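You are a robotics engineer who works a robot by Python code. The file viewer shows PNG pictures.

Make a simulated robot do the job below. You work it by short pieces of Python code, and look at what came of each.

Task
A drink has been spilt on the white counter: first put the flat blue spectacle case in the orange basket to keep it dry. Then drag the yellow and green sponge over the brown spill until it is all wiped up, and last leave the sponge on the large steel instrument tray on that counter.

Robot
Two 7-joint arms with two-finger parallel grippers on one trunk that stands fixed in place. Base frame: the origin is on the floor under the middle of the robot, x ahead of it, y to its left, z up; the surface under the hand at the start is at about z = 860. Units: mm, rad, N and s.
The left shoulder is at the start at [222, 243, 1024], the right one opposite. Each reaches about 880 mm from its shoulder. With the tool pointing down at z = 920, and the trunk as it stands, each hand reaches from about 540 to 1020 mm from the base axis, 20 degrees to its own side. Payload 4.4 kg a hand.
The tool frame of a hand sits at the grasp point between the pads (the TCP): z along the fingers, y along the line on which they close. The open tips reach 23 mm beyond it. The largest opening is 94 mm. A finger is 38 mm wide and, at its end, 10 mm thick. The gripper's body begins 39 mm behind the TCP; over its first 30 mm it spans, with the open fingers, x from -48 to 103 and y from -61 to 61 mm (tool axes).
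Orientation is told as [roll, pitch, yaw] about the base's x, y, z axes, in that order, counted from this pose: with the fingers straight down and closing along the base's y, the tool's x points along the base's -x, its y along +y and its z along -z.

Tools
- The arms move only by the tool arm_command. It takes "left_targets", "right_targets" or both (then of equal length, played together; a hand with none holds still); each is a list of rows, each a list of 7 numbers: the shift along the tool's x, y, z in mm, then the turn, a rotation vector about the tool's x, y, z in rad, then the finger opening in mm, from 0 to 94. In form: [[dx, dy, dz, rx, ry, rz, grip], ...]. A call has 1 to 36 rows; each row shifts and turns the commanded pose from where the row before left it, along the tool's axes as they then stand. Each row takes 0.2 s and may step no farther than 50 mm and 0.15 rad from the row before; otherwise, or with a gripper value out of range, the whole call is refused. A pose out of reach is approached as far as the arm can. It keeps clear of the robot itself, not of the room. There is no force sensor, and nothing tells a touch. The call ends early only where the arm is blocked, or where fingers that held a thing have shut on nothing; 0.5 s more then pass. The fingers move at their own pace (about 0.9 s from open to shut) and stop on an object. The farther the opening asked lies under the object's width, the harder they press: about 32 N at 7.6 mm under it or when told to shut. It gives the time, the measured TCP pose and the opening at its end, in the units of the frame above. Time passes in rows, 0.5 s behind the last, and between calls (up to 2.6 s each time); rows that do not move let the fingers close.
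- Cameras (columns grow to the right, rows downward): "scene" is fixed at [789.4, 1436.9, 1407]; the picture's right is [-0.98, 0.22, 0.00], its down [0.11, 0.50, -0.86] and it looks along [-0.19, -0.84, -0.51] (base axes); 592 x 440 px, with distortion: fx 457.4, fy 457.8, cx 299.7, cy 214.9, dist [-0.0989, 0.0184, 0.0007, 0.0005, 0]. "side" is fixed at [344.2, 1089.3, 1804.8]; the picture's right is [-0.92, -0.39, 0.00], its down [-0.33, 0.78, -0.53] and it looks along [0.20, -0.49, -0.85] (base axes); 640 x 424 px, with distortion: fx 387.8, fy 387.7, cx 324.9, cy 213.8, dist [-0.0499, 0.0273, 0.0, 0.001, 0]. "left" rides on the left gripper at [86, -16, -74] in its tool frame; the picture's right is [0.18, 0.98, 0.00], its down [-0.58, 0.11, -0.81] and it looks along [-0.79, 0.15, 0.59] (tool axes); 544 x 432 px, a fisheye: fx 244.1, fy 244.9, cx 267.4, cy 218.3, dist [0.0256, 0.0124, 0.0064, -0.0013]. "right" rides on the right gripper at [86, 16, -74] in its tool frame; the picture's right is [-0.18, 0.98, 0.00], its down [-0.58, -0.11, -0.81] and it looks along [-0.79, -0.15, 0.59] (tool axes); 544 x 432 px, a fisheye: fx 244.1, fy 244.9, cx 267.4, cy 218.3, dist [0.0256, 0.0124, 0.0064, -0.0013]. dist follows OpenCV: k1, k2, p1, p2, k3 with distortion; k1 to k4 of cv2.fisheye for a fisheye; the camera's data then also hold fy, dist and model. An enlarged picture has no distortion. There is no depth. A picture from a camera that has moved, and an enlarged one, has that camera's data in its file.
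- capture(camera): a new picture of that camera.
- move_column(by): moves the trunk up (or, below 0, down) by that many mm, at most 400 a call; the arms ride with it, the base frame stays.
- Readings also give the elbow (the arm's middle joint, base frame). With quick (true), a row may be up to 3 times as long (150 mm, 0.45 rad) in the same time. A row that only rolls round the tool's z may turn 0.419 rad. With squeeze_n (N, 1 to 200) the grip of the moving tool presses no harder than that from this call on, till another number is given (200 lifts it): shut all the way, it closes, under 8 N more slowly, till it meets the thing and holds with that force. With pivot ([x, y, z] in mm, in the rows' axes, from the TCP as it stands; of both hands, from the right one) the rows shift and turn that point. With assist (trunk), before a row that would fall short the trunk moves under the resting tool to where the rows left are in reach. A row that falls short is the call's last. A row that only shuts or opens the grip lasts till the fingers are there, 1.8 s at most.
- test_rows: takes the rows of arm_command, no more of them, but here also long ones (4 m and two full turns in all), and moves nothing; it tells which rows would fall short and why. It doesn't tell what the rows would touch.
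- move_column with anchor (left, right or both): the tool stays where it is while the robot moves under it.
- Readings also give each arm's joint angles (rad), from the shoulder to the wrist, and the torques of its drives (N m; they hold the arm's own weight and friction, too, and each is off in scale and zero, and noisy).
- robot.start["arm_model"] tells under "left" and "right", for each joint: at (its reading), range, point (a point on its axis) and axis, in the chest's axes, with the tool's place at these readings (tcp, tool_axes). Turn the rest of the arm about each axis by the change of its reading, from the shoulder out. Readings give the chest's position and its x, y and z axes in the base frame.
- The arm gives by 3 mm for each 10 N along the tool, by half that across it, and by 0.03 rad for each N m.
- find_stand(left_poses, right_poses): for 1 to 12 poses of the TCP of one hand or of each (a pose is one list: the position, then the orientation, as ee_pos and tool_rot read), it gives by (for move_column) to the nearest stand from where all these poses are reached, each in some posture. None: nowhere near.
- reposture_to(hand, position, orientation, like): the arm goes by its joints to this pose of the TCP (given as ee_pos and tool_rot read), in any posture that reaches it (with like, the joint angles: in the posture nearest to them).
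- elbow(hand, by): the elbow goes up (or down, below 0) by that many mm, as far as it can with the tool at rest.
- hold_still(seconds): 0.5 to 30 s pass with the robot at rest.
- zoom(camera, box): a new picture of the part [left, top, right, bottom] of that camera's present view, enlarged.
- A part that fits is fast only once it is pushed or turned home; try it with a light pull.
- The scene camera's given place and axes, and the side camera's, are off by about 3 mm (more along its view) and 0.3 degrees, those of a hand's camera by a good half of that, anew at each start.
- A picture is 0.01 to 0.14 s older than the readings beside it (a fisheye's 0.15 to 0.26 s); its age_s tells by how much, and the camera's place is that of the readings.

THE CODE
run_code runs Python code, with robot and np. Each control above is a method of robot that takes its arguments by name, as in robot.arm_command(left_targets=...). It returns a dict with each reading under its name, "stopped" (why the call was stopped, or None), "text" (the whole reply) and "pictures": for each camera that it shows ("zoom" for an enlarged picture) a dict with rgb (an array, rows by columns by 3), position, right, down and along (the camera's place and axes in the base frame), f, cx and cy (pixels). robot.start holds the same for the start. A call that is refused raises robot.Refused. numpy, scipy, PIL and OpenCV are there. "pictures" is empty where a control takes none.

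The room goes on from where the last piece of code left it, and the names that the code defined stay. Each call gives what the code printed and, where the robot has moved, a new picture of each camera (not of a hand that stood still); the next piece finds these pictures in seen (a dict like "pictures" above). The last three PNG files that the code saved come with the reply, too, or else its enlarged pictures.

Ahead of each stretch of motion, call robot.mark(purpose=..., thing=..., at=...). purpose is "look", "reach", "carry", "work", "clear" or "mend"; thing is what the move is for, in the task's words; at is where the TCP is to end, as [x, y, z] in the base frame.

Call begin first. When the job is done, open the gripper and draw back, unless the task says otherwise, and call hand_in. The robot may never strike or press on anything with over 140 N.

Request:
begin()

```text
The code runs in /workdir/runs/start0.
t: 0.0
left_ee_pos: [351.2, 508.5, 1129.9]
left_tool_rot: [-0.001, -0.001, -0.002]
left_grip_width: 94.2
left_joint angles: [-0.867, 1.103, 2.232, 2.15, 2.213, -2.005, 0.243]
left_joint torques: [-8.73, -0.38, 7.34, -3.95, -0.11, -0.06, -0.07]
left_elbow: [47.8, 557.6, 1125.9]
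right_ee_pos: [566.9, 44.5, 1109.4]
right_tool_rot: [-0.001, -0.001, 0.001]
right_grip_width: 94.1
right_joint angles: [2.515, 0.684, -0.88, 1.873, -1.189, 2.011, -1.267]
right_joint torques: [21.63, 1.96, 7.83, -3.11, 0.08, -0.23, -0.23]
right_elbow: [628.8, -253.9, 1114.9]
trunk travel left (down, up): [-31.0, 358.0]
chest position: [215.2, -0.1, 1020.3]
chest axes: [[0.7032, -0.0003, -0.711], [0.0004, 1.0, 0.0], [0.711, -0.0003, 0.7032]]
at 0 s; pictures: scene, right, left, side
```

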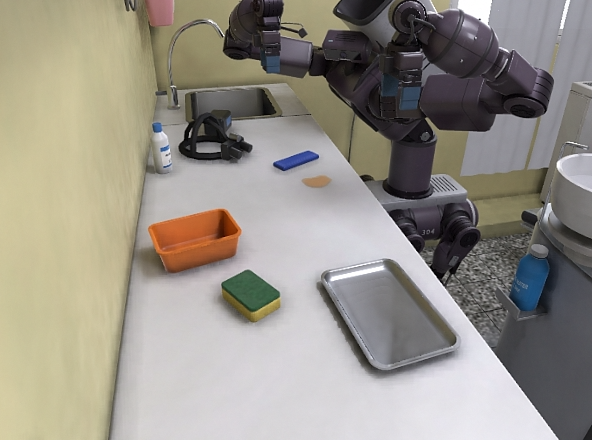

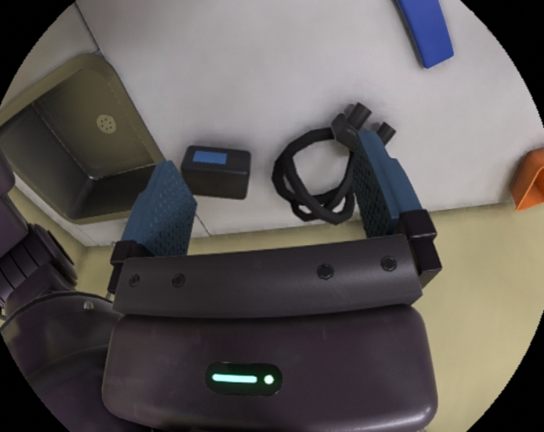

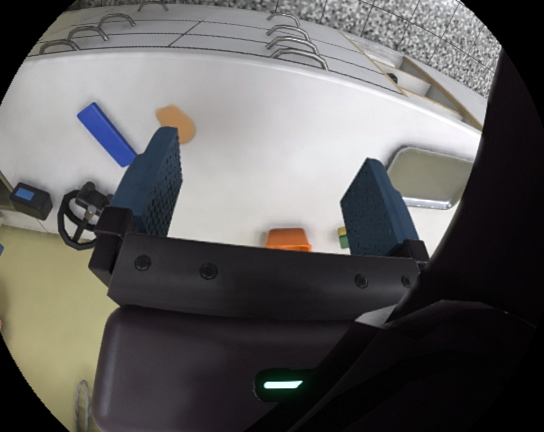

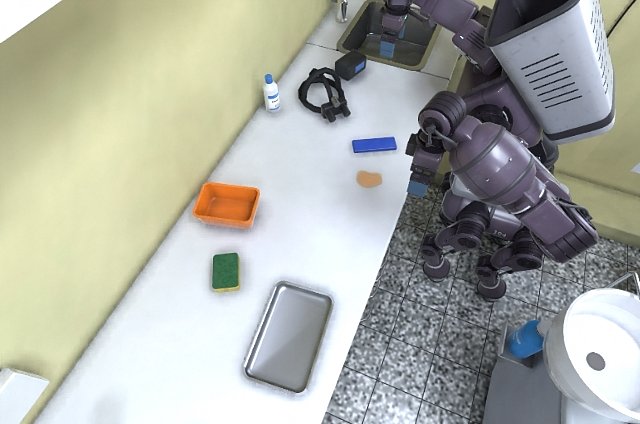

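```python
import numpy as np, cv2
from PIL import Image
S=robot.start
print(S.keys())
for k,v in S['pictures'].items():
    print(k,{a:b for a,b in v.items() if a!='rgb'})
print(S['arm_model'])
Z={}
def zm(name,cam,box):
    r=robot.zoom(camera=cam,box=box)
    p=r['pictures']['zoom']; Z[name]=p
    Image.fromarray(p['rgb']).save(name+'.png')
    print(name,p['rgb'].shape,{a:b for a,b in p.items() if a!='rgb'})
    return p
zm('sc_case','scene',[260,130,350,200])
zm('si_case','side',[335,120,415,200])
```

```text
dict_keys(['stopped', 'text', 't', 'left_ee_pos', 'left_tool_rot', 'left_grip_width', 'left_joint angles', 'left_joint torques', 'left_elbow', 'right_ee_pos', 'right_tool_rot', 'right_grip_width', 'right_joint angles', 'right_joint torques', 'right_elbow', 'trunk travel left (down, up)', 'chest position', 'chest axes', 'pictures', 'arm_model'])
scene {'position': array([ 789.4, 1436.9, 1407. ]), 'right': array([-0.9753,  0.2211,  0.    ]), 'down': array([ 0.1123,  0.4954, -0.8614]), 'along': array([-0.1904, -0.8401, -0.5079]), 'f': 457.4, 'cx': 299.7, 'cy': 214.9, 'fy': 457.8, 'dist': array([-0.0989,  0.0184,  0.0007,  0.0005,  0.    ]), 'model': 'radial', 'age_s': 0.023}
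right {'position': array([ 478.2,   61.9, 1184.6]), 'right': array([ 1.850e-01,  9.828e-01, -2.000e-04]), 'down': array([ 0.583 , -0.1096,  0.805 ]), 'along': array([ 0.7911, -0.149 , -0.5933]), 'f': 244.1, 'cx': 267.4, 'cy': 218.3, 'fy': 244.9, 'dist': array([ 0.0256,  0.0124,  0.0064, -0.0013]), 'model': 'fisheye', 'age_s': 0.25}
left {'position': array([ 262.3,  492.7, 1203.2]), 'right': array([-0.1833,  0.9831,  0.0013]), 'down': array([0.5808, 0.1073, 0.8069]), 'along': array([ 0.7932,  0.1487, -0.5906]), 'f': 244.1, 'cx': 267.4, 'cy': 218.3, 'fy': 244.9, 'dist': array([ 0.0256,  0.0124,  0.0064, -0.0013]), 'model': 'fisheye', 'age_s': 0.21}
side {'position': array([ 344.2, 1089.3, 1804.8]), 'right': array([-0.9213, -0.3889,  0.    ]), 'down': array([-0.3305,  0.7829, -0.5272]), 'along': array([ 0.205 , -0.4857, -0.8498]), 'f': 387.8, 'cx': 324.9, 'cy': 213.8, 'fy': 387.7, 'dist': array([-0.0499,  0.0273,  0.    ,  0.001 ,  0.    ]), 'model': 'radial', 'age_s': 0.031}
{'left': {'at': [-0.86691, 1.10392, 2.23245, 2.15025, 2.2136, -2.00591, 0.24278], 'range': [[-1.15192, 2.96706], [-0.40143, 2.56563], [-2.56563, 2.56563], [0.03491, 2.51327], [-2.86234, 2.86234], [-2.00713, 2.00713], [-3.00197, 3.00197]], 'point': [[20.0, 170.8, 0.0], [3.3, 242.5, 7.4], [-56.1, 334.7, -16.9], [-193.6, 558.5, -43.2], [-171.7, 560.9, 69.7], [-96.7, 509.5, 286.5], [-57.5, 509.5, 247.8]], 'axis': [[0.0, -0.9553, -0.2955], [0.6472, 0.2253, -0.7282], [0.529, -0.8206, 0.2163], [0.8479, 0.5004, -0.175], [-0.3193, 0.2185, -0.9221], [-0.1695, -0.9705, -0.1713], [-0.711, 0.0, 0.7032]], 'slides': [False, False, False, False, False, False, False], 'tcp': [18.5, 509.5, 172.5], 'tool_axes': [[-0.7032, 0.0005, -0.711], [0.0004, 1.0, 0.0003], [0.711, 0.0, -0.7032]]}, 'right': {'at': [2.51484, 0.68434,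 -0.88, 1.87221, -1.18874, 2.00992, -1.26728], 'range': [[-1.15192, 2.96706], [-0.40143, 2.56563], [-2.56563, 2.56563], [0.03491, 2.51327], [-2.86234, 2.86234], [-2.00713, 2.00713], [-3.00197, 3.00197]], 'point': [[20.0, -170.8, 0.0], [32.8, -233.1, 37.8], [93.9, -248.4, 130.8], [225.4, -256.8, 359.6], [184.1, -157.3, 399.9], [68.4, 45.7, 425.1], [107.5, 45.7, 386.4]], 'axis': [[0.0, -0.9553, 0.2955], [0.81, -0.1733, -0.5603], [0.5437, -0.1364, 0.8281], [-0.7644, -0.4879, 0.4215], [-0.4923, 0.8638, 0.1071], [-0.6713, -0.2985, -0.6785], [0.7108, 0.0001, -0.7034]], 'slides': [False, False, False, False, False, False, False], 'tcp': [183.6, 45.7, 311.1], 'tool_axes': [[-0.7034, 0.0004, -0.7108], [0.0002, 1.0, 0.0004], [0.7108, 0.0001, -0.7034]]}}
sc_case (444, 592, 3) {'position': array([ 789.4, 1436.9, 1407. ]), 'right': array([-0.9753,  0.2211,  0.    ]), 'down': array([ 0.1123,  0.4954, -0.8614]), 'along': array([-0.1904, -0.8401, -0.5079]), 'f': 2885.0, 'cx': 262.3, 'cy': 537.9, 'age_s': 0.023}
si_case (422, 640, 3) {'position': array([ 344.2, 1089.3, 1804.8]), 'right': array([-0.9213, -0.3889,  0.    ]), 'down': array([-0.3305,  0.7829, -0.5272]), 'along': array([ 0.205 , -0.4857, -0.8498]), 'f': 2036.0, 'cx': 56.0, 'cy': 494.9, 'age_s': 0.031}
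at 0 s; pictures: sc_case.png, si_case.png
```

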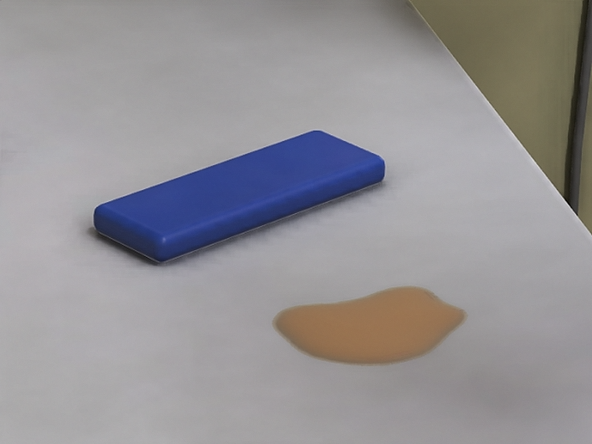

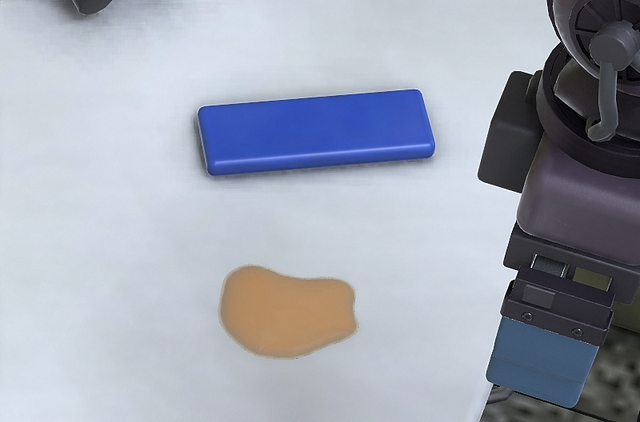

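```python
zm('sc_bas','scene',[140,195,255,280])
zm('si_bas','side',[180,170,275,240])
zm('sc_sp','scene',[210,260,295,330])
```

```text
sc_bas (444, 592, 3) {'position': array([ 789.4, 1436.9, 1407. ]), 'right': array([-0.9753,  0.2211,  0.    ]), 'down': array([ 0.1123,  0.4954, -0.8614]), 'along': array([-0.1904, -0.8401, -0.5079]), 'f': 2309.2, 'cx': 817.8, 'cy': 106.5, 'age_s': 0.023}
si_bas (422, 640, 3) {'position': array([ 344.2, 1089.3, 1804.8]), 'right': array([-0.9213, -0.3889,  0.    ]), 'down': array([-0.3305,  0.7829, -0.5272]), 'along': array([ 0.205 , -0.4857, -0.8498]), 'f': 2319.6, 'cx': 906.1, 'cy': 264.2, 'age_s': 0.031}
sc_sp (444, 592, 3) {'position': array([ 789.4, 1436.9, 1407. ]), 'right': array([-0.9753,  0.2211,  0.    ]), 'down': array([ 0.1123,  0.4954, -0.8614]), 'along': array([-0.1904, -0.8401, -0.5079]), 'f': 2860.0, 'cx': 593.9, 'cy': -282.2, 'age_s': 0.023}
at 0 s; pictures: sc_bas.png, si_bas.png, sc_sp.png
```

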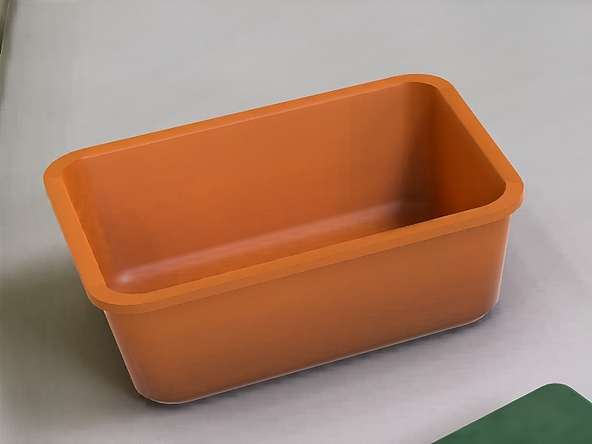

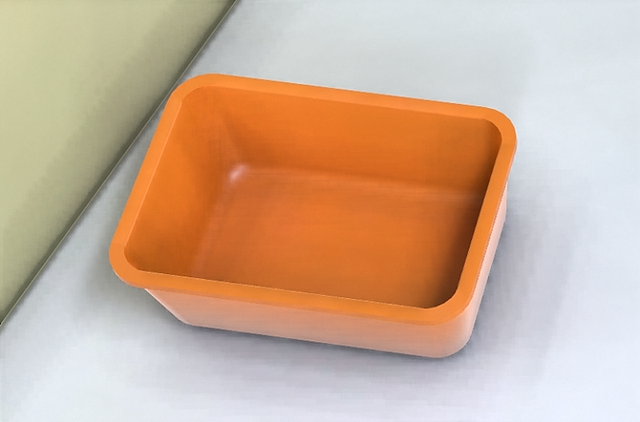

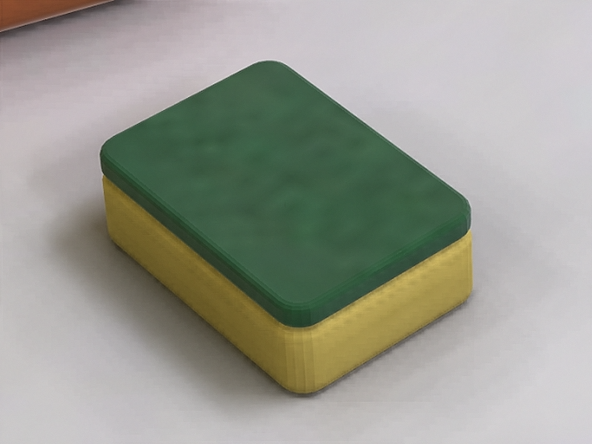

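```python
zm('si_sp','side',[190,243,265,303])
zm('si_tray','side',[225,270,350,400])
zm('sc_tray','scene',[310,245,470,380])
```

```text
si_sp (422, 640, 3) {'position': array([ 344.2, 1089.3, 1804.8]), 'right': array([-0.9213, -0.3889,  0.    ]), 'down': array([-0.3305,  0.7829, -0.5272]), 'along': array([ 0.205 , -0.4857, -0.8498]), 'f': 2698.8, 'cx': 1002.5, 'cy': -203.8, 'age_s': 0.031}
si_tray (422, 640, 3) {'position': array([ 344.2, 1089.3, 1804.8]), 'right': array([-0.9213, -0.3889,  0.    ]), 'down': array([-0.3305,  0.7829, -0.5272]), 'along': array([ 0.205 , -0.4857, -0.8498]), 'f': 1236.5, 'cx': 441.3, 'cy': -179.5, 'age_s': 0.031}
sc_tray (444, 592, 3) {'position': array([ 789.4, 1436.9, 1407. ]), 'right': array([-0.9753,  0.2211,  0.    ]), 'down': array([ 0.1123,  0.4954, -0.8614]), 'along': array([-0.1904, -0.8401, -0.5079]), 'f': 1458.9, 'cx': 0.9, 'cy': -95.9, 'age_s': 0.023}
at 0 s; pictures: si_sp.png, si_tray.png, sc_tray.png
```

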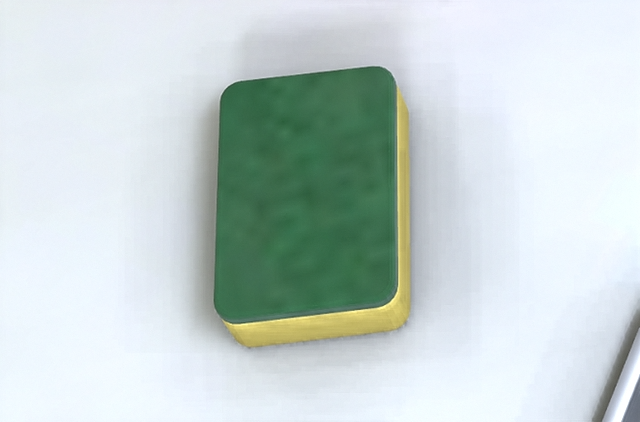

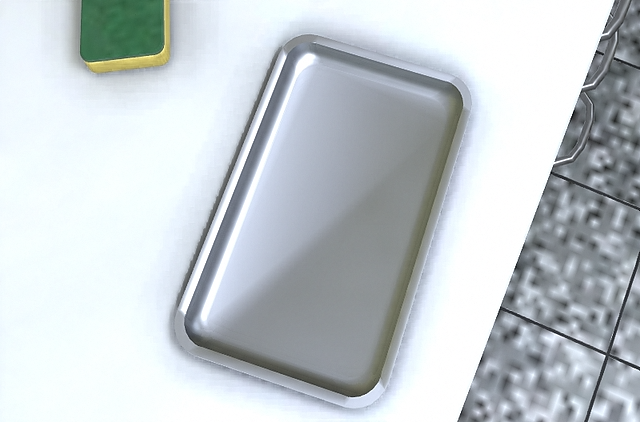

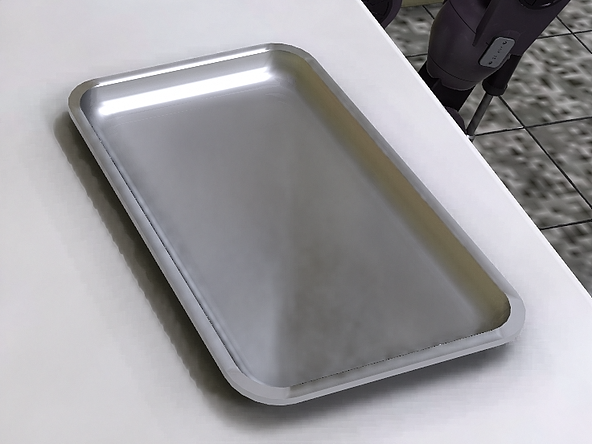

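```python
np.set_printoptions(precision=1,suppress=True,linewidth=150)
def ray(p,u,v):
    fy=p.get('fy',p['f'])
    if 'dist' in p and p.get('dist') is not None:
        K=np.array([[p['f'],0,p['cx']],[0,fy,p['cy']],[0,0,1.]])
        pt=np.array([[[u,v]]],float)
        if p['model']=='fisheye': x,y=cv2.fisheye.undistortPoints(pt,K,np.array(p['dist'],float))[0,0]
        else: x,y=cv2.undistortPoints(pt,K,np.array(p['dist'],float))[0,0]
    else: x=(u-p['cx'])/p['f']; y=(v-p['cy'])/fy
    d=x*np.array(p['right'])+y*np.array(p['down'])+np.array(p['along'])
    return np.array(p['position'],float),d/np.linalg.norm(d)
def onz(p,u,v,z):
    o,d=ray(p,u,v); return o+d*(z-o[2])/d[2]
def tri(*obs):
    A=np.zeros((3,3));b=np.zeros(3);R=[]
    for p,u,v in obs:
        o,d=ray(p,u,v);M=np.eye(3)-np.outer(d,d);A+=M;b+=M@o;R.append((M,o))
    x=np.linalg.solve(A,b)
    return x,[round(float(np.linalg.norm(M@(x-o))),1) for M,o in R]
def proj(p,X):
    X=np.atleast_2d(np.array(X,float))-p['position']
    C=np.stack([X@p['right'],X@p['down'],X@p['along']],1)
    fy=p.get('fy',p['f'])
    K=np.array([[p['f'],0,p['cx']],[0,fy,p['cy']],[0,0,1.]])
    if p.get('dist') is not None:
        if p['model']=='fisheye':
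            r=np.hypot(C[:,0],C[:,1]);th=np.arctan2(r,C[:,2]);k=p['dist']
            td=th*(1+k[0]*th**2+k[1]*th**4+k[2]*th**6+k[3]*th**8)
            return np.stack([p['cx']+p['f']*td*C[:,0]/r,p['cy']+fy*td*C[:,1]/r],1)
        return cv2.projectPoints(C,np.zeros(3),np.zeros(3),K,np.array(p['dist'],float))[0][:,0]
    return np.stack([p['cx']+p['f']*C[:,0]/C[:,2],p['cy']+fy*C[:,1]/C[:,2]],1)
print('case top corners')
for a,b in [((92,207),(197,106)),((317,128),(421,87)),((387,158),(433,142)),((162,240),(209,163))]:
    print(tri((Z['sc_case'],*a),(Z['si_case'],*b)))
print('case bottom')
for a,b in [((160,264),(208,177)),((386,180),(436,157))]:
    print(tri((Z['sc_case'],*a),(Z['si_case'],*b)))
print('spill')
for a,b in [((466,316),(357,330)),((425,289),(350,283))]:
    print(tri((Z['sc_case'],*a),(Z['si_case'],*b)))
print('sponge top')
for a,b in [((92,147),(220,83)),((270,54),(394,64)),((480,207),(398,302)),((300,315),(214,322))]:
    print(tri((Z['sc_sp'],*a),(Z['si_sp'],*b)))
print('sponge bottom')
for a,b in [((478,298),(411,327)),((303,400),(239,349))]:
    print(tri((Z['sc_sp'],*a),(Z['si_sp'],*b)))
print('basket rim')
for a,b in [((35,160),(180,69)),((437,68),(524,111)),((535,197),(464,319)),((98,309),(100,277))]:
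    print(tri((Z['sc_bas'],*a),(Z['si_bas'],*b)))
print('tray rim')
for a,b in [((59,84),(285,28)),((297,38),(479,82)),((540,331),(374,415)),((250,409),(165,345))]:
    print(tri((Z['sc_tray'],*a),(Z['si_tray'],*b)))
def spillmask(p):
    rgb=p['rgb'].astype(int)
    m=((rgb[...,0]-rgb[...,2])>35)&(rgb[...,0]-rgb[...,1]>18)
    return m.astype(np.uint8)
for z in (855,860,865):
  for n in ('sc_case','si_case'):
    m=spillmask(Z[n]); cs,_=cv2.findContours(m,cv2.RETR_EXTERNAL,cv2.CHAIN_APPROX_NONE)
    c=max(cs,key=cv2.contourArea)[:,0]
    P=np.array([onz(Z[n],u,v,z) for u,v in c])
    print(z,n,P.min(0),P.max(0),P.mean(0))
```

```text
case top corners
(array([599.6, 268.6, 879.5]), [3.3, 3.3])
(array([479.2, 199.3, 878.2]), [3.6, 3.6])
(array([457.7, 241.5, 879.3]), [1.9, 1.9])
(array([576.3, 308.8, 879.4]), [2.6, 2.6])
case bottom
(array([576.6, 308.6, 867.4]), [3.4, 3.4])
(array([455.5, 238.5, 865.8]), [3.6, 3.6])
spill
(array([458.2, 379.4, 863.5]), [3.1, 3.1])
(array([470.6, 352.4, 866. ]), [1.0, 1.0])
sponge top
(array([785. , 797.4, 897.9]), [3.2, 3.2])
(array([730.6, 764.4, 896.2]), [3.9, 3.9])
(array([683.1, 845.3, 896. ]), [4.5, 4.5])
(array([737.5, 878.4, 898.2]), [3.4, 3.4])
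sponge bottom
(array([685. , 843.8, 863.2]), [3.4, 3.4])
(array([737.8, 876.1, 866.2]), [3.8, 3.8])
basket rim
(array([916.4, 618.7, 926.5]), [3.3, 3.3])
(array([756.4, 575.9, 924.5]), [3.1, 3.1])
(array([727.9, 686.1, 924.9]), [3.3, 3.3])
(array([887. , 731.1, 928. ]), [4.2, 4.2])
tray rim
(array([606.1, 789.8, 888.9]), [2.6, 2.6])
(array([449.3, 768.4, 881.4]), [2.9, 2.9])
(array([ 427.3, 1012.9,  878.5]), [3.2, 3.2])
(array([ 579.9, 1029.4,  882.3]), [3.9, 3.9])
855 sc_case [455.6 325.2 855. ] [536. 393. 855.] [497.5 358.  855. ]
855 si_case [458.7 345.6 855. ] [538.1 412.4 855. ] [498.4 377.3 855. ]
860 sc_case [458.6 335.3 860. ] [538.3 402.5 860. ] [500.1 367.8 860. ]
860 si_case [458.1 349.5 860. ] [537. 416. 860.] [497.6 381.  860. ]
865 sc_case [461.6 345.3 865. ] [540.6 411.9 865. ] [502.8 377.6 865. ]
865 si_case [457.5 353.4 865. ] [536.  419.6 865. ] [496.8 384.8 865. ]
at 0 s; pictures: none, as the robot has not moved
```

```python
zm('l_case','left',[65,85,205,180])
zm('r_case','right',[380,0,480,80])
zm('l_tray','left',[375,130,490,220])
```

```text
l_case (544, 544, 3) {'position': array([ 262.3,  492.7, 1203.2]), 'right': array([-0.2,  1. ,  0. ]), 'down': array([0.6, 0.1, 0.8]), 'along': array([ 0.8,  0.1, -0.6]), 'f': 591.0, 'cx': 699.3, 'cy': 548.9, 'age_s': 0.21}
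r_case (544, 544, 3) {'position': array([ 478.2,   61.9, 1184.6]), 'right': array([ 0.2,  1. , -0. ]), 'down': array([ 0.6, -0.1,  0.8]), 'along': array([ 0.8, -0.1, -0.6]), 'f': 341.5, 'cx': -188.4, 'cy': 732.0, 'age_s': 0.25}
l_tray (544, 544, 3) {'position': array([ 262.3,  492.7, 1203.2]), 'right': array([-0.2,  1. ,  0. ]), 'down': array([0.6, 0.1, 0.8]), 'along': array([ 0.8,  0.1, -0.6]), 'f': 663.1, 'cx': -311.1, 'cy': 437.8, 'age_s': 0.21}
at 0 s; pictures: l_case.png, r_case.png, l_tray.png
```

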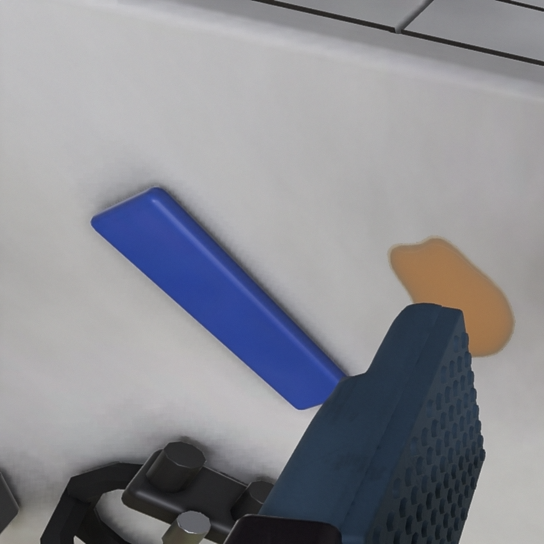

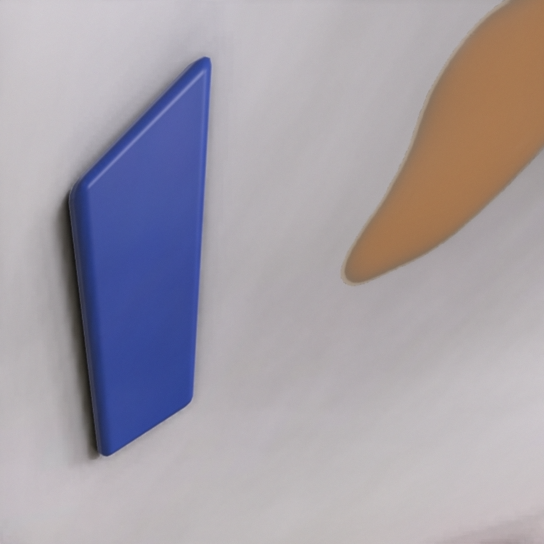

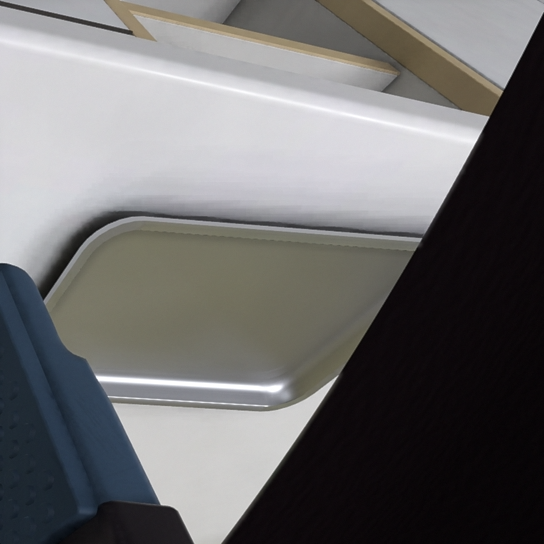

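```python
from scipy.optimize import least_squares
from scipy.spatial.transform import Rotation as Rot
from scipy.spatial import ConvexHull, cKDTree
def bluemask(p):
    rgb=p['rgb'].astype(int)
    return (((rgb[...,2]-rgb[...,0])>35)&((rgb[...,2]-rgb[...,1])>32)).astype(np.uint8)
def contour(m,n=80):
    cs,_=cv2.findContours(m,cv2.RETR_EXTERNAL,cv2.CHAIN_APPROX_NONE)
    c=max(cs,key=cv2.contourArea)[:,0].astype(float)
    H,W=m.shape
    c=c[(c[:,0]>2)&(c[:,1]>2)&(c[:,0]<W-3)&(c[:,1]<H-3)]
    return c if n is None else c[np.linspace(0,len(c)-1,n).astype(int)]
def adj(p,e):
    q=dict(p);R=Rot.from_rotvec(e[3:6]).as_matrix()
    q['position']=p['position']+e[:3]
    for k in('right','down','along'):q[k]=R@p[k]
    return q
def onzv(p,c,z):
    d=((c[:,0]-p['cx'])/p['f'])[:,None]*p['right']+((c[:,1]-p['cy'])/p['f'])[:,None]*p['down']+p['along']
    return p['position']+d*((z-p['position'][2])/d[:,2])[:,None]
sph=np.array([[np.cos(a)*np.cos(b),np.sin(a)*np.cos(b),np.sin(b)] for a in np.linspace(0,np.pi/2,4) for b in np.linspace(0,np.pi/2,4)])
def rbox(cx,cy,z0,L,W,H,yaw,r):
    P=[]
    for sx in(-1,1):
        for sy in(-1,1):
            for sz in(-1,1):
                s=np.array([sx,sy,sz]);P.append((np.array([L/2-r,W/2-r,H/2-r])+r*sph)*s)
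    P=np.vstack(P)@Rot.from_euler('z',yaw).as_matrix().T
    return P+[cx,cy,z0+H/2]
def hull_res(p,P,c):
    uv=proj(p,P);h=ConvexHull(uv)
    return (c@h.equations[:,:2].T+h.equations[:,2]).max(1)
cams=['sc','si','l','r']
CC={k:contour(bluemask(Z[k+'_case'])) for k in cams}
CC['l']=CC['l'][~((CC['l'][:,0]>315)&(CC['l'][:,1]>370))]
SC={k:contour(spillmask(Z[k+'_case']),None) for k in cams}
c=SC['l'];SC['l']=c[~((c[:,1]>298)&(c[:,0]<474))]
sig={'sc':(3,.0052),'si':(3,.0052),'l':(1.7,.003),'r':(1.7,.003)}
def res(x):
    z0,cx,cy,L,W,H,yaw=x[:7];out=[]
    P=rbox(cx,cy,z0,L,W,H,yaw,3.5);Q={}
    for i,k in enumerate(cams):
        e=x[7+6*i:13+6*i];p=adj(Z[k+'_case'],e)
        dist=(np.array([cx,cy,z0])-p['position'])@p['along']
        out.append(hull_res(p,P,CC[k])*dist/p['f']/1.5)
        out.append(e[:3]/sig[k][0]*1.5);out.append(e[3:]/sig[k][1]*1.5)
        Q[k]=onzv(p,SC[k],z0)[:,:2]
    ref=Q['si'].astype(np.float32)
    for k in('sc','l','r'):
        q=Q[k][np.linspace(0,len(Q[k])-1,40).astype(int)]
        t=cKDTree(Q['si']);d,i=t.query(q)
        tang=Q['si'][(i+5)%len(ref)]-Q['si'][(i-5)%len(ref)];tang/=np.linalg.norm(tang,axis=1)[:,None]
        dd=q-Q['si'][i]
        out.append((dd[:,0]*tang[:,1]-dd[:,1]*tang[:,0])/2)
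    out.append([(z0-860)/5])
    return np.concatenate(out)
x0=np.r_[862,528,254,140,48,15,0.52,np.zeros(24)]
sol=least_squares(res,x0,loss='soft_l1',x_scale=np.r_[np.ones(6),.01,np.tile([1,1,1,.001,.001,.001],4)])
np.set_printoptions(precision=3)
print(sol.x[:7],sol.cost);E={k:sol.x[7+6*i:13+6*i] for i,k in enumerate(cams)};print(E)
print(np.sqrt(np.diag(np.linalg.inv(sol.jac.T@sol.jac)))[:7])
np.set_printoptions(precision=1)
def A(n): return adj(Z[n],E[n.split('_')[0]])
print('sponge top')
for a,b in [((92,147),(220,83)),((270,54),(394,64)),((480,207),(398,302)),((300,315),(214,322)),((478,298),(411,327)),((303,400),(239,349))]:
    print(tri((A('sc_sp'),*a),(A('si_sp'),*b)))
print('basket rim')
for a,b in [((35,160),(180,69)),((437,68),(524,111)),((535,197),(464,319)),((98,309),(100,277))]:
    print(tri((A('sc_bas'),*a),(A('si_bas'),*b)))
print('tray rim')
for a,b in [((59,84),(285,28)),((297,38),(479,82)),((540,331),(374,415)),((250,409),(165,345))]:
    print(tri((A('sc_tray'),*a),(A('si_tray'),*b)))
SP=onzv(A('si_case'),SC['si'],sol.x[0]);print(SP.min(0),SP.max(0),SP.mean(0))
```

```text
[859.863 524.074 249.372 137.824  47.056  13.269   0.503] 41.66366681118525
{'sc': array([-0.003,  0.879,  0.088,  0.006,  0.008,  0.   ]), 'si': array([ 0.267, -0.561,  0.137, -0.   , -0.   , -0.003]), 'l': array([ 1.283, -0.238, -0.344,  0.   , -0.   , -0.   ]), 'r': array([-1.668,  0.149,  0.272,  0.001,  0.003,  0.004])}
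[1.363 1.685 1.057 0.599 0.478 0.498 0.004]
sponge top
(array([783.9, 795.4, 892.1]), [0.4, 0.4])
(array([729.1, 762.5, 890.7]), [0.4, 0.4])
(array([681.3, 844.4, 891.7]), [1.0, 1.0])
(array([736.1, 877.3, 893.5]), [0.1, 0.1])
(array([683.1, 843. , 858.8]), [0.2, 0.2])
(array([736.2, 875.2, 861.4]), [0.1, 0.1])
basket rim
(array([916.8, 613.7, 918. ]), [0.5, 0.5])
(array([755.2, 572. , 917.5]), [0.3, 0.3])
(array([726.4, 683.6, 919. ]), [0.1, 0.1])
(array([887.1, 727.5, 920.6]), [0.6, 0.6])
tray rim
(array([603.9, 789.1, 885.2]), [0.8, 0.8])
(array([446.6, 768.6, 879.2]), [0.2, 0.2])
(array([ 425.2, 1014.3,  878.6]), [0.1, 0.1])
(array([ 577.9, 1030.1,  880.7]), [0.4, 0.4])
[456.6 348.  859.9] [535.5 414.4 859.9] [496.1 379.4 859.9]
at 0 s; pictures: none, as the robot has not moved
```

```python
def ortho(p,z,x0,x1,y0,y1,s=3):
    # picture: up = +x, left = +y
    xs=np.arange(x1,x0,-1/s);ys=np.arange(y1,y0,-1/s)
    X,Y=np.meshgrid(xs,ys,indexing='ij')
    uv=proj(p,np.stack([X.ravel(),Y.ravel(),np.full(X.size,z)],1)).reshape(X.shape+(2,)).astype(np.float32)
    return cv2.remap(p['rgb'],uv[...,0],uv[...,1],cv2.INTER_LINEAR)
def ortho2(p,z,c,yaw,hl,hw,s=3,grid=10):
    a=np.arange(-hl,hl,1/s);b=np.arange(hw,-hw,-1/s)
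    Aa,B=np.meshgrid(a,b)
    X=c[0]+Aa*np.cos(yaw)-B*np.sin(yaw);Y=c[1]+Aa*np.sin(yaw)+B*np.cos(yaw)
    uv=proj(p,np.stack([X.ravel(),Y.ravel(),np.full(X.size,z)],1)).reshape(X.shape+(2,)).astype(np.float32)
    im=cv2.remap(p['rgb'],uv[...,0],uv[...,1],cv2.INTER_LINEAR)
    for i in range(-(hl//grid)*grid,hl+1,grid):
        for j in range(-(hw//grid)*grid,hw+1,grid):
            cv2.circle(im,(int((i+hl)*s),int((hw-j)*s)),2 if (i%50==0 and j%50==0) else 1,(0,0,0),-1)
    return im
cb=(821.4,649.2)
Image.fromarray(np.vstack([np.hstack([ortho2(A(n),z,cb,0.26,100,70) for n in('si_bas','sc_bas')]) for z in(919,861)])).save('o.png')
P=S['pictures']
si=adj(P['side'],E['si']);sc=adj(P['scene'],E['sc'])
print('wall',onz(A('si_bas'),236,3,860),onz(A('si_bas'),2,322,860))
print('edge',onz(A('si_tray'),613,2,860),onz(A('si_tray'),459,420,860),onz(A('sc_case'),590,235,860))
for name,poses in dict(case=[[524,249,885,0,0,.503]],bas=[[821,649,890,0,0,.26],[821,649,980,0,0,.26]],sp=[[732.6,820,893,0,0,-1.03]],sp2=[[732.6,820,893,0,0,2.11]],tray=[[513,890,900,0,0,-1.03]],spill=[[496,380,890,0,0,-1.03]]).items():
    print(name,robot.find_stand(left_poses=poses)['text'])
```

```text
wall [951.  534.9 860. ] [952.5 742.2 860. ]
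edge [372.5 655.4 860. ] [371.4 992.9 860. ] [378.2 313.2 860. ]
case by: 0.0
bas by: None
sp by: None
sp2 by: None
tray by: None
spill by: 0.0
at 0 s; pictures: scene, side, o.png
```

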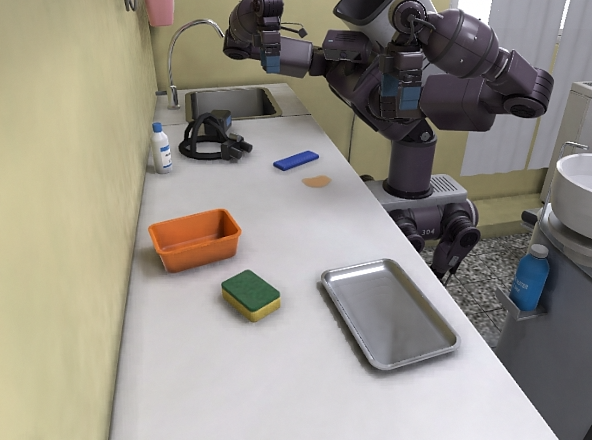

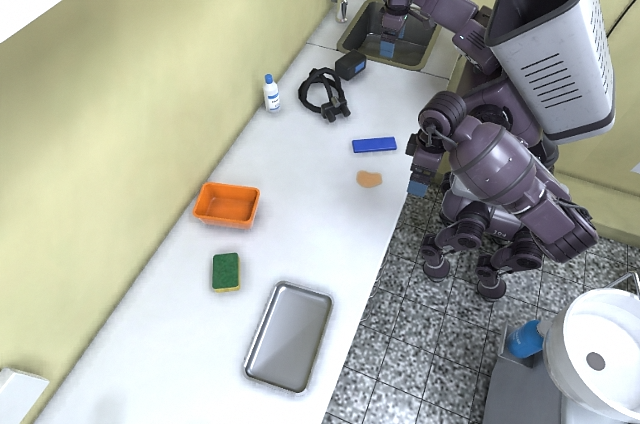

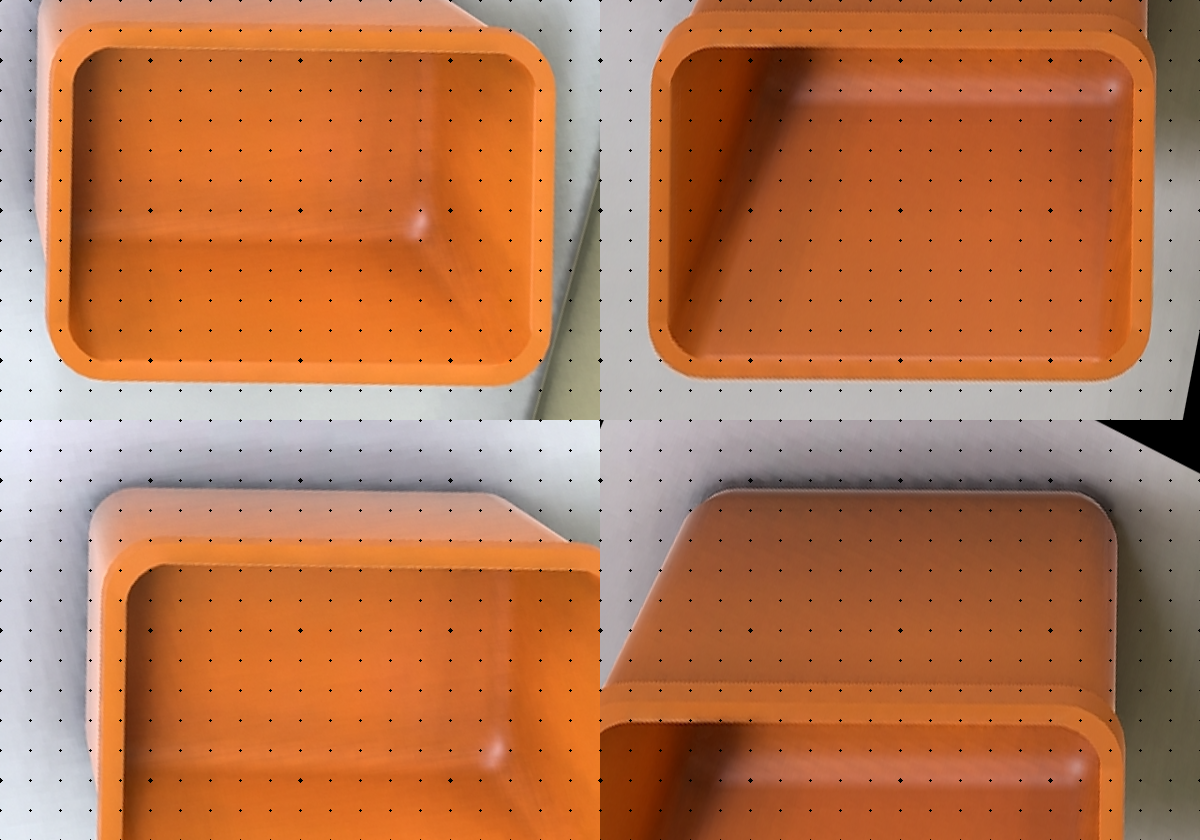

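```python
R0=np.diag([-1.,1,-1])
def Rt(rpy): return Rot.from_euler('xyz',rpy).as_matrix()@R0
def rpy_of(R): return Rot.from_matrix(R@R0.T).as_euler('xyz')
def fs(*poses): return robot.find_stand(left_poses=[[float(v) for v in p] for p in poses])['text']
u=np.array([np.cos(.255),np.sin(.255)])
for off in (0,10,20,30,40):
    xy=np.array(cb)-off*u
    print('bas',off,[fs([*xy,890,0,-t,.255],[*xy,960,0,-t,.255]) for t in(0,.08,.16,.24)])
for t in (0,.1,.2,.3,.4,.5):
    print('sp roll',t,fs([732.6,820,893,t,0,-1.03]),fs([732.6,820,893,-t,0,2.11]),'pitch',fs([732.6,820,893,0,-t,.54]),fs([732.6,820,893,0,t,-1.03]),fs([732.6,820,893,0,-t,2.11]))
for y in (830,850,870,890):
    print('tray',y,[fs([513,y,900,0,0,w]) for w in(-1.03,0,.54,1.57)])
zm('sc_gl','scene',[365,0,465,125])
zm('sc_gr','scene',[225,0,325,85])
zm('si_gl','side',[390,85,500,205])
```

```text
bas 0 ['by: None', 'by: None', 'by: None', 'by: None']
bas 10 ['by: None', 'by: None', 'by: None', 'by: 0.0']
bas 20 ['by: None', 'by: None', 'by: None', 'by: 0.0']
bas 30 ['by: None', 'by: None', 'by: 0.0', 'by: 0.0']
bas 40 ['by: None', 'by: 0.0', 'by: 0.0', 'by: 0.0']
sp roll 0 by: None by: None pitch by: None by: None by: None
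sp roll 0.1 by: None by: None pitch by: None by: None by: None
sp roll 0.2 by: None by: None pitch by: None by: None by: None
sp roll 0.3 by: None by: None pitch by: None by: None by: None
sp roll 0.4 by: None by: None pitch by: None by: None by: None
sp roll 0.5 by: None by: None pitch by: None by: None by: None
tray 830 ['by: 0.0', 'by: 0.0', 'by: 0.0', 'by: 0.0']
tray 850 ['by: 0.0', 'by: 0.0', 'by: 0.0', 'by: 0.0']
tray 870 ['by: None', 'by: None', 'by: None', 'by: None']
tray 890 ['by: None', 'by: None', 'by: None', 'by: None']
sc_gl (444, 592, 3) {'position': array([ 789.4, 1436.9, 1407. ]), 'right': array([-1. ,  0.2,  0. ]), 'down': array([ 0.1,  0.5, -0.9]), 'along': array([-0.2, -0.8, -0.5]), 'f': 1535.7, 'cx': -101.8, 'cy': 747.4, 'age_s': 0.023}
sc_gr (444, 592, 3) {'position': array([ 789.4, 1436.9, 1407. ]), 'right': array([-1. ,  0.2,  0. ]), 'down': array([ 0.1,  0.5, -0.9]), 'along': array([-0.2, -0.8, -0.5]), 'f': 2268.8, 'cx': 422.2, 'cy': 1093.3, 'age_s': 0.023}
si_gl (422, 640, 3) {'position': array([ 344.2, 1089.3, 1804.8]), 'right': array([-0.9, -0.4,  0. ]), 'down': array([-0.3,  0.8, -0.5]), 'along': array([ 0.2, -0.5, -0.8]), 'f': 1347.5, 'cx': -101.1, 'cy': 453.0, 'age_s': 0.031}
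at 0 s; pictures: scene, side, sc_gl.png, sc_gr.png, si_gl.png
```

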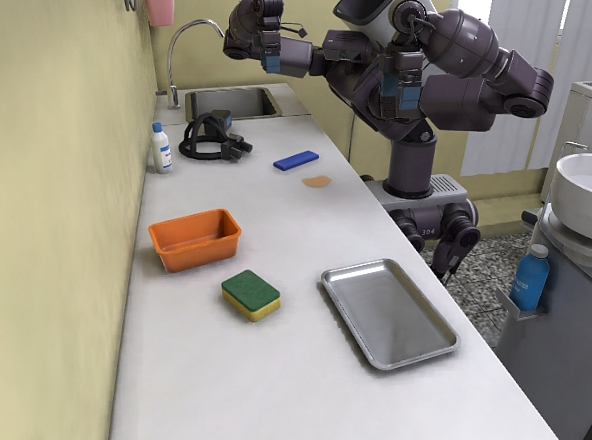

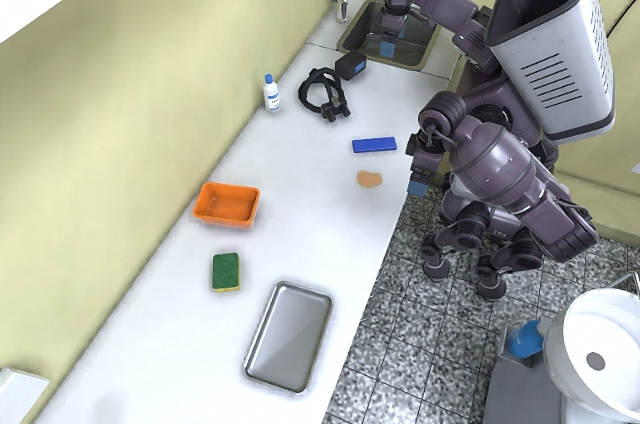

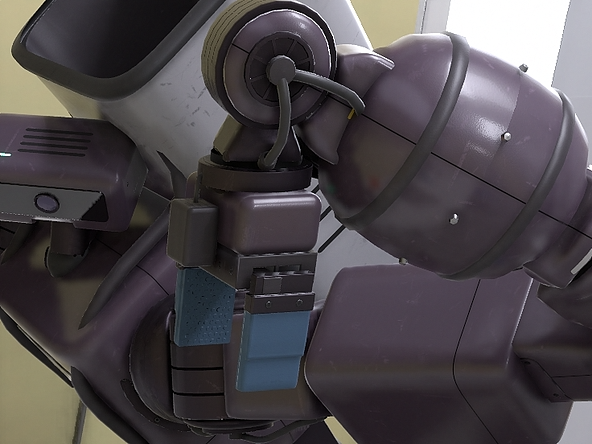

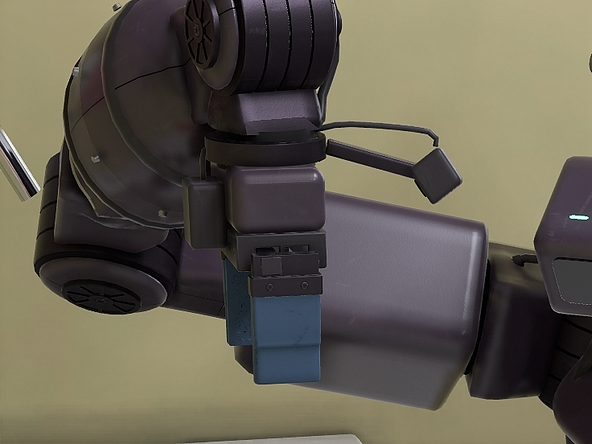

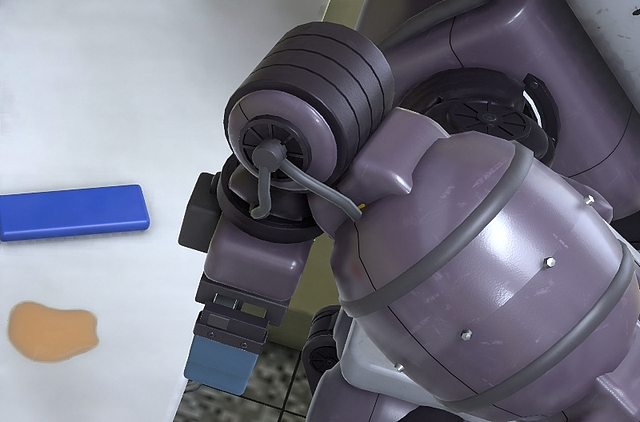

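```python
M=S['arm_model']['left']
Mp=np.array(M['point']);Ma=np.array(M['axis']);Ma/=np.linalg.norm(Ma,axis=1)[:,None];Mq=np.array(M['at']);Mr=np.array(M['range'])
def fk(q,st=S,pts=False):
    R=np.eye(3);t=np.zeros(3);PP=[]
    for i in range(7):
        PP.append(R@Mp[i]+t)
        Ri=Rot.from_rotvec(Ma[i]*(q[i]-Mq[i])).as_matrix()
        t=t+R@(Mp[i]-Ri@Mp[i]);R=R@Ri
    C=np.array(st['chest axes']).T;c=np.array(st['chest position'])
    p=C@(R@np.array(M['tcp'])+t)+c;Rw=C@R@np.array(M['tool_axes']).T
    if pts:return p,Rw,np.array(PP)@C.T+c
    return p,Rw
print(fk(S['left_joint angles'],pts=True))
def rows_from(p,R,poses):
    rows=[]
    for (p2,R2,g) in poses:
        rows.append([float(v) for v in(*(R.T@(np.array(p2)-p)),*Rot.from_matrix(R.T@R2).as_rotvec(),g)]);p=np.array(p2,float);R=R2
    return rows
p0=np.array(S['left_ee_pos']);Rs=Rt(S['left_tool_rot'])
def tr(*poses): return robot.test_rows(left_targets=rows_from(p0,Rs,[(p[:3],Rt(p[3:]),90) for p in poses]))['text']
c1=[524,249,960,0,0,.503];c2=[524,249,885,0,0,.503]
print(tr(c1,c2,c1,[821,649,960,0,0,.255],[821,649,890,0,0,.255]))
print(tr(c1,c2,c1,[792,641,960,0,0,.255],[792,641,890,0,0,.255]))
print(tr(c1,[732.6,820,950,0,0,-1.03],[732.6,820,893,0,0,-1.03]))
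print(tr(c1,[513,900,900,0,0,-1.03]))
```

```text
(array([ 351. ,  509.6, 1128.4]), array([[-1., -0.,  0.],
       [-0.,  1.,  0.],
       [-0., -0., -1.]]), array([[ 229.3,  170.7, 1006.1],
       [ 222.9,  242.4, 1023.2],
       [ 163.8,  334.6, 1048.3],
       [  48.3,  558.3, 1127.6],
       [ 144. ,  560.8, 1191.4],
       [ 350.9,  509.6, 1290.5],
       [ 351. ,  509.6, 1235.4]]))
left hand would fall short: row 4, 5 (row 4: joint 2 at its end (1 is at the shoulder); short by 10.0 mm and 0.0 rad; another posture of the arm reaches the last pose; with assist the robot looks for a place from which the rows are in reach)
every row is in reach
left hand would fall short: row 2, 3 (row 2: the arm is stretched; short by 59.0 mm and 0.14 rad; no clear posture reaches the last pose from here; with assist the robot looks for a place from which the rows are in reach)
every row is in reach
at 0 s; pictures: scene, side
```

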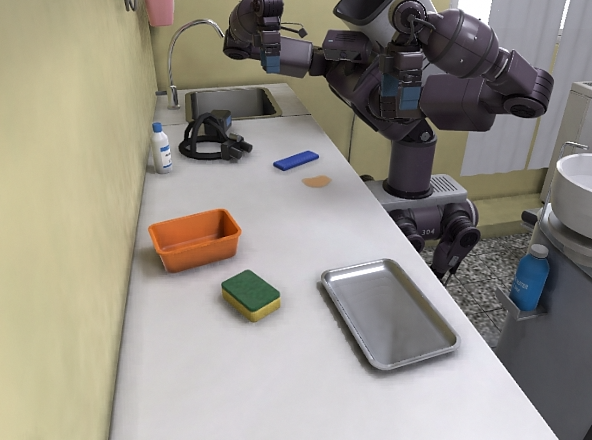

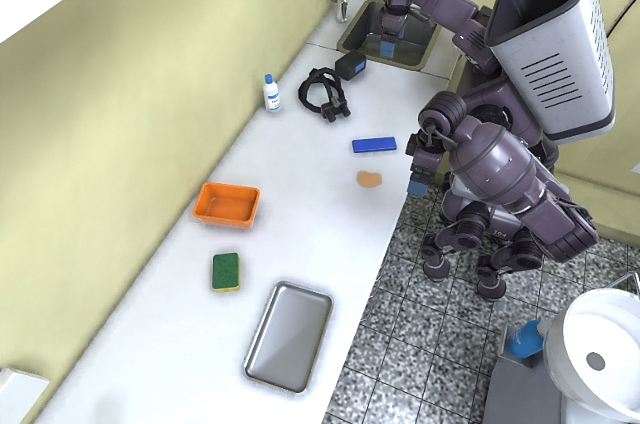

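```python
rng=np.random.default_rng(0)
def ik(p,R,q0,st=S,w=0.0):
    def f(q):
        a,B=fk(q,st);return np.r_[a-p,200*Rot.from_matrix(B.T@R).as_rotvec(),w*(q-q0)]
    s=least_squares(f,np.clip(q0,Mr[:,0]+1e-3,Mr[:,1]-1e-3),bounds=(Mr[:,0],Mr[:,1]),max_nfev=60)
    return s.x,np.linalg.norm(s.fun[:6])
def wrist_short(W,n=4):
    out=[]
    for i in range(n):
        q0=rng.uniform(Mr[:4,0],Mr[:4,1])
        s=least_squares(lambda q:fk(np.r_[q,0,0,0],pts=True)[2][5]-W,q0,bounds=(Mr[:4,0],Mr[:4,1]),max_nfev=60)
        out.append((round(float(np.linalg.norm(s.fun)),1),np.round(s.x,2).tolist()))
    return sorted(out)
csp=np.array([732.6,819.9]);ul=np.array([np.cos(2.10),np.sin(2.10)])
for t in (0,.3,.5,.7,.9):
    for off in(0,20):
        R=Rt([0,t,2.10-np.pi]);p=np.r_[csp-off*ul,888]
        print(t,off,p-162*R[:,2],wrist_short(p-162*R[:,2])[::3])
```

```text
0 0 [ 732.6  819.9 1050. ] [(26.9, [2.08, 1.31, 1.59, 0.18]), (47.9, [-0.88, 2.39, 0.05, 0.19])]
0 20 [ 742.7  802.6 1050. ] [(19.9, [2.06, 1.28, 1.33, 0.18]), (41.9, [-0.86, 2.42, 0.02, 0.19])]
0.3 0 [ 756.8  778.6 1042.8] [(10.8, [1.99, 1.39, -0.71, 0.17]), (44.9, [1.39, 1.53, -0.17, 0.76])]
0.3 20 [ 766.9  761.3 1042.8] [(5.0, [2.03, 1.37, -0.88, 0.17]), (29.2, [-0.86, 2.47, 0.13, 0.18])]
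0.5 0 [ 771.8  752.9 1030.2] [(19.4, [1.82, 1.06, 1.0, 0.61]), (31.7, [1.48, 1.46, -0.22, 0.73])]
0.5 20 [ 781.9  735.6 1030.2] [(0.0, [1.91, 1.15, 0.78, 0.35]), (22.7, [-0.87, 2.52, 0.03, 0.18])]
0.7 0 [ 785.3  729.8 1011.9] [(0.0, [1.77, 1.27, -0.03, 0.39]), (21.6, [-0.91, 2.54, 0.04, 0.18])]
0.7 20 [ 795.4  712.5 1011.9] [(0.0, [1.76, 1.34, -0.41, 0.48]), (6.4, [1.66, 1.24, 0.09, 0.57])]
0.9 0 [796.7 710.4 988.7] [(0.0, [1.76, 1.09, 0.61, 0.48]), (8.4, [1.81, 1.47, -1.02, 0.61])]
0.9 20 [806.8 693.1 988.7] [(0.0, [2.17, 0.93, 1.84, 0.55]), (23.5, [1.5, 1.38, -0.29, 0.79])]
at 0 s; pictures: none, as the robot has not moved
```

```python
np.set_printoptions(precision=2)
def ik_e(p,R,q0,ez,st=S,we=.2):
    def f(q):
        a,B,PP=fk(q,st,True);return np.r_[a-p,200*Rot.from_matrix(B.T@R).as_rotvec(),we*(PP[3][2]-ez)]
    s=least_squares(f,np.clip(q0,Mr[:,0]+1e-3,Mr[:,1]-1e-3),bounds=(Mr[:,0],Mr[:,1]),max_nfev=200)
    return s.x,np.linalg.norm(s.fun[:6])
qs=np.array(S['left_joint angles'])
pc=np.array([524.1,249.4,960]);Rc=Rt([0,0,.503])
sols={}
for ez in(960,990,1020,1050,1080,1120):
    q,e=ik_e(pc,Rc,np.array([1.3,1.1,0.2,2.2,1.8,-1.6,0.]),ez);sols[ez]=q
    PP=fk(q,pts=True)[2]
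    path=[fk(qs+(q-qs)*s,pts=True) for s in np.linspace(0,1,11)]
    print(ez,q,round(e,2),PP[3],'min elbow',min(a[2][3][2] for a in path).round())
    if ez in(990,1050):
        for a in path: print('   ',a[0],rpy_of(a[1]),a[2][3])
q=sols[1020]
for name,p,r in [('case',[524,249,885],[0,0,.503]),('mid',[670,450,970],[0,0,.4]),('bas',[821,649,965],[0,0,.255]),('bas',[821,649,888],[0,0,.255]),('m',[780,730,970],[0,.25,-.4]),('sp',[730,808,950],[0,.55,-1.04]),('sp',[730,808,897],[0,.55,-1.04]),('m',[620,600,930],[0,.55,-1.04]),('spill',[496,380,897],[0,.55,-1.04]),('m',[500,600,930],[0,.55,-1.04]),('tray',[513,895,900],[0,.55,-1.04])]:
    q,e=ik_e(np.array(p,float),Rt(r),q,1030,we=.02);print(name,q,round(e,2),fk(q,pts=True)[2][3])
```

```text
960 [ 1.49  1.42 -0.13  2.49  1.93 -2.01  1.96] 0.38 [460.67 552.96 965.26] min elbow 887.0
990 [ 1.52  1.49 -0.19  2.49  1.93 -1.93  1.93] 0.0 [449.84 561.78 990.  ] min elbow 902.0
    [ 350.99  509.59 1128.42] [-0. -0.  0.] [  48.27  558.31 1127.57]
    [ 365.    512.97 1073.44] [-0.13  0.    0.1 ] [  64.59  581.01 1063.84]
    [ 389.4   500.28 1025.55] [-0.24  0.04  0.17] [  95.79  597.12 1006.86]
    [419.16 474.36 988.47] [-0.31  0.09  0.2 ] [138.75 606.58 960.23]
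    [449.24 439.16 963.35] [-0.34  0.14  0.21] [189.62 609.86 926.5 ]
    [475.69 399.11 949.23] [-0.33  0.17  0.22] [244.26 607.79 906.95]
    [496.2  358.51 943.75] [-0.29  0.19  0.24] [298.55 601.54 901.66]
    [510.23 321.04 944.13] [-0.23  0.18  0.28] [348.84 592.47 909.59]
    [518.56 289.43 947.95] [-0.15  0.15  0.33] [392.1  581.96 928.77]
    [522.68 265.33 953.52] [-0.07  0.09  0.41] [426.19 571.34 956.58]
    [524.1 249.4 960. ] [-0.  -0.   0.5] [449.84 561.78 990.  ]
1020 [ 1.58  1.59 -0.29  2.5   1.95 -1.84  1.89] 0.0 [ 436.41  569.44 1020.  ] min elbow 918.0
1050 [ 1.7   1.67 -0.45  2.5   1.96 -1.75  1.86] 0.0 [ 423.31  573.72 1050.  ] min elbow 927.0
    [ 350.99  509.59 1128.42] [-0. -0.  0.] [  48.27  558.31 1127.57]
    [ 373.28  509.47 1068.57] [-0.15 -0.    0.08] [  71.48  584.57 1060.59]
    [ 405.51  489.68 1019.42] [-0.27  0.03  0.11] [ 111.08  602.27 1003.85]
    [440.38 455.14 984.41] [-0.35  0.07  0.12] [162.11 611.71 961.54]
    [471.67 412.12 963.19] [-0.37  0.11  0.11] [218.89 613.94 935.97]
    [495.64 367.07 952.9 ] [-0.36  0.14  0.11] [275.69 610.55 927.48]
    [511.36 325.55 949.73] [-0.3   0.16  0.13] [327.39 603.41 934.65]
    [520.06 291.63 950.39] [-0.22  0.15  0.18] [369.95 594.5  954.58]
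    [523.91 267.55 952.8 ] [-0.13  0.12  0.26] [400.68 585.65 983.39]
    [524.89 253.79 956.08] [-0.06  0.07  0.37] [ 418.38  578.36 1016.68]
    [524.1 249.4 960. ] [ 0.  -0.   0.5] [ 423.31  573.72 1050.  ]
1080 [ 1.91  1.74 -0.71  2.51  1.96 -1.66  1.82] 0.43 [ 411.5   574.83 1078.51] min elbow 933.0
1120 [ 2.37  1.79 -1.22  2.51  1.96 -1.59  1.78] 4.56 [ 402.72  572.5  1107.09] min elbow 922.0
case [ 1.25  1.31 -0.12  2.51  1.68 -2.01  1.88] 7.99 [440.51 550.24 899.64]
mid [ 1.03  1.71  0.1   1.84  1.71 -1.86  0.95] 0.0 [ 371.9  595.6 1030. ]
bas [ 1.98  1.38 -0.57  0.65  1.11 -1.9  -0.08] 0.0 [ 516.59  513.45 1030.  ]
bas [ 1.98  1.48 -1.08  0.74  1.57 -1.63  0.  ] 0.0 [ 494.99  531.64 1030.  ]
m [ 2.33  1.32 -1.45  0.18  1.41 -1.8  -1.07] 12.88 [ 545.86  477.83 1074.92]
sp [ 1.94  1.43 -0.59  0.43  0.56 -1.73 -1.72] 0.0 [ 501.48  526.4  1030.  ]
sp [ 1.98  1.5  -1.21  0.51  1.12 -1.58 -1.56] 0.0 [ 487.48  537.34 1030.  ]
m [ 2.97  2.03 -2.19  1.79  1.3  -1.93 -0.8 ] 0.01 [ 323.59  599.77 1076.83]
spill [ 2.97  1.94 -2.23  2.5   1.64 -1.95  0.04] 0.03 [ 349.58  592.04 1093.24]
m [ 2.66  2.35 -1.83  2.12  1.27 -2.01 -0.82] 0.02 [ 204.49  602.55 1051.7 ]
tray [ 2.97  2.16 -2.25  1.02  1.09 -1.52 -1.59] 0.01 [ 283.66  606.65 1047.15]
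at 0 s; pictures: none, as the robot has not moved
```

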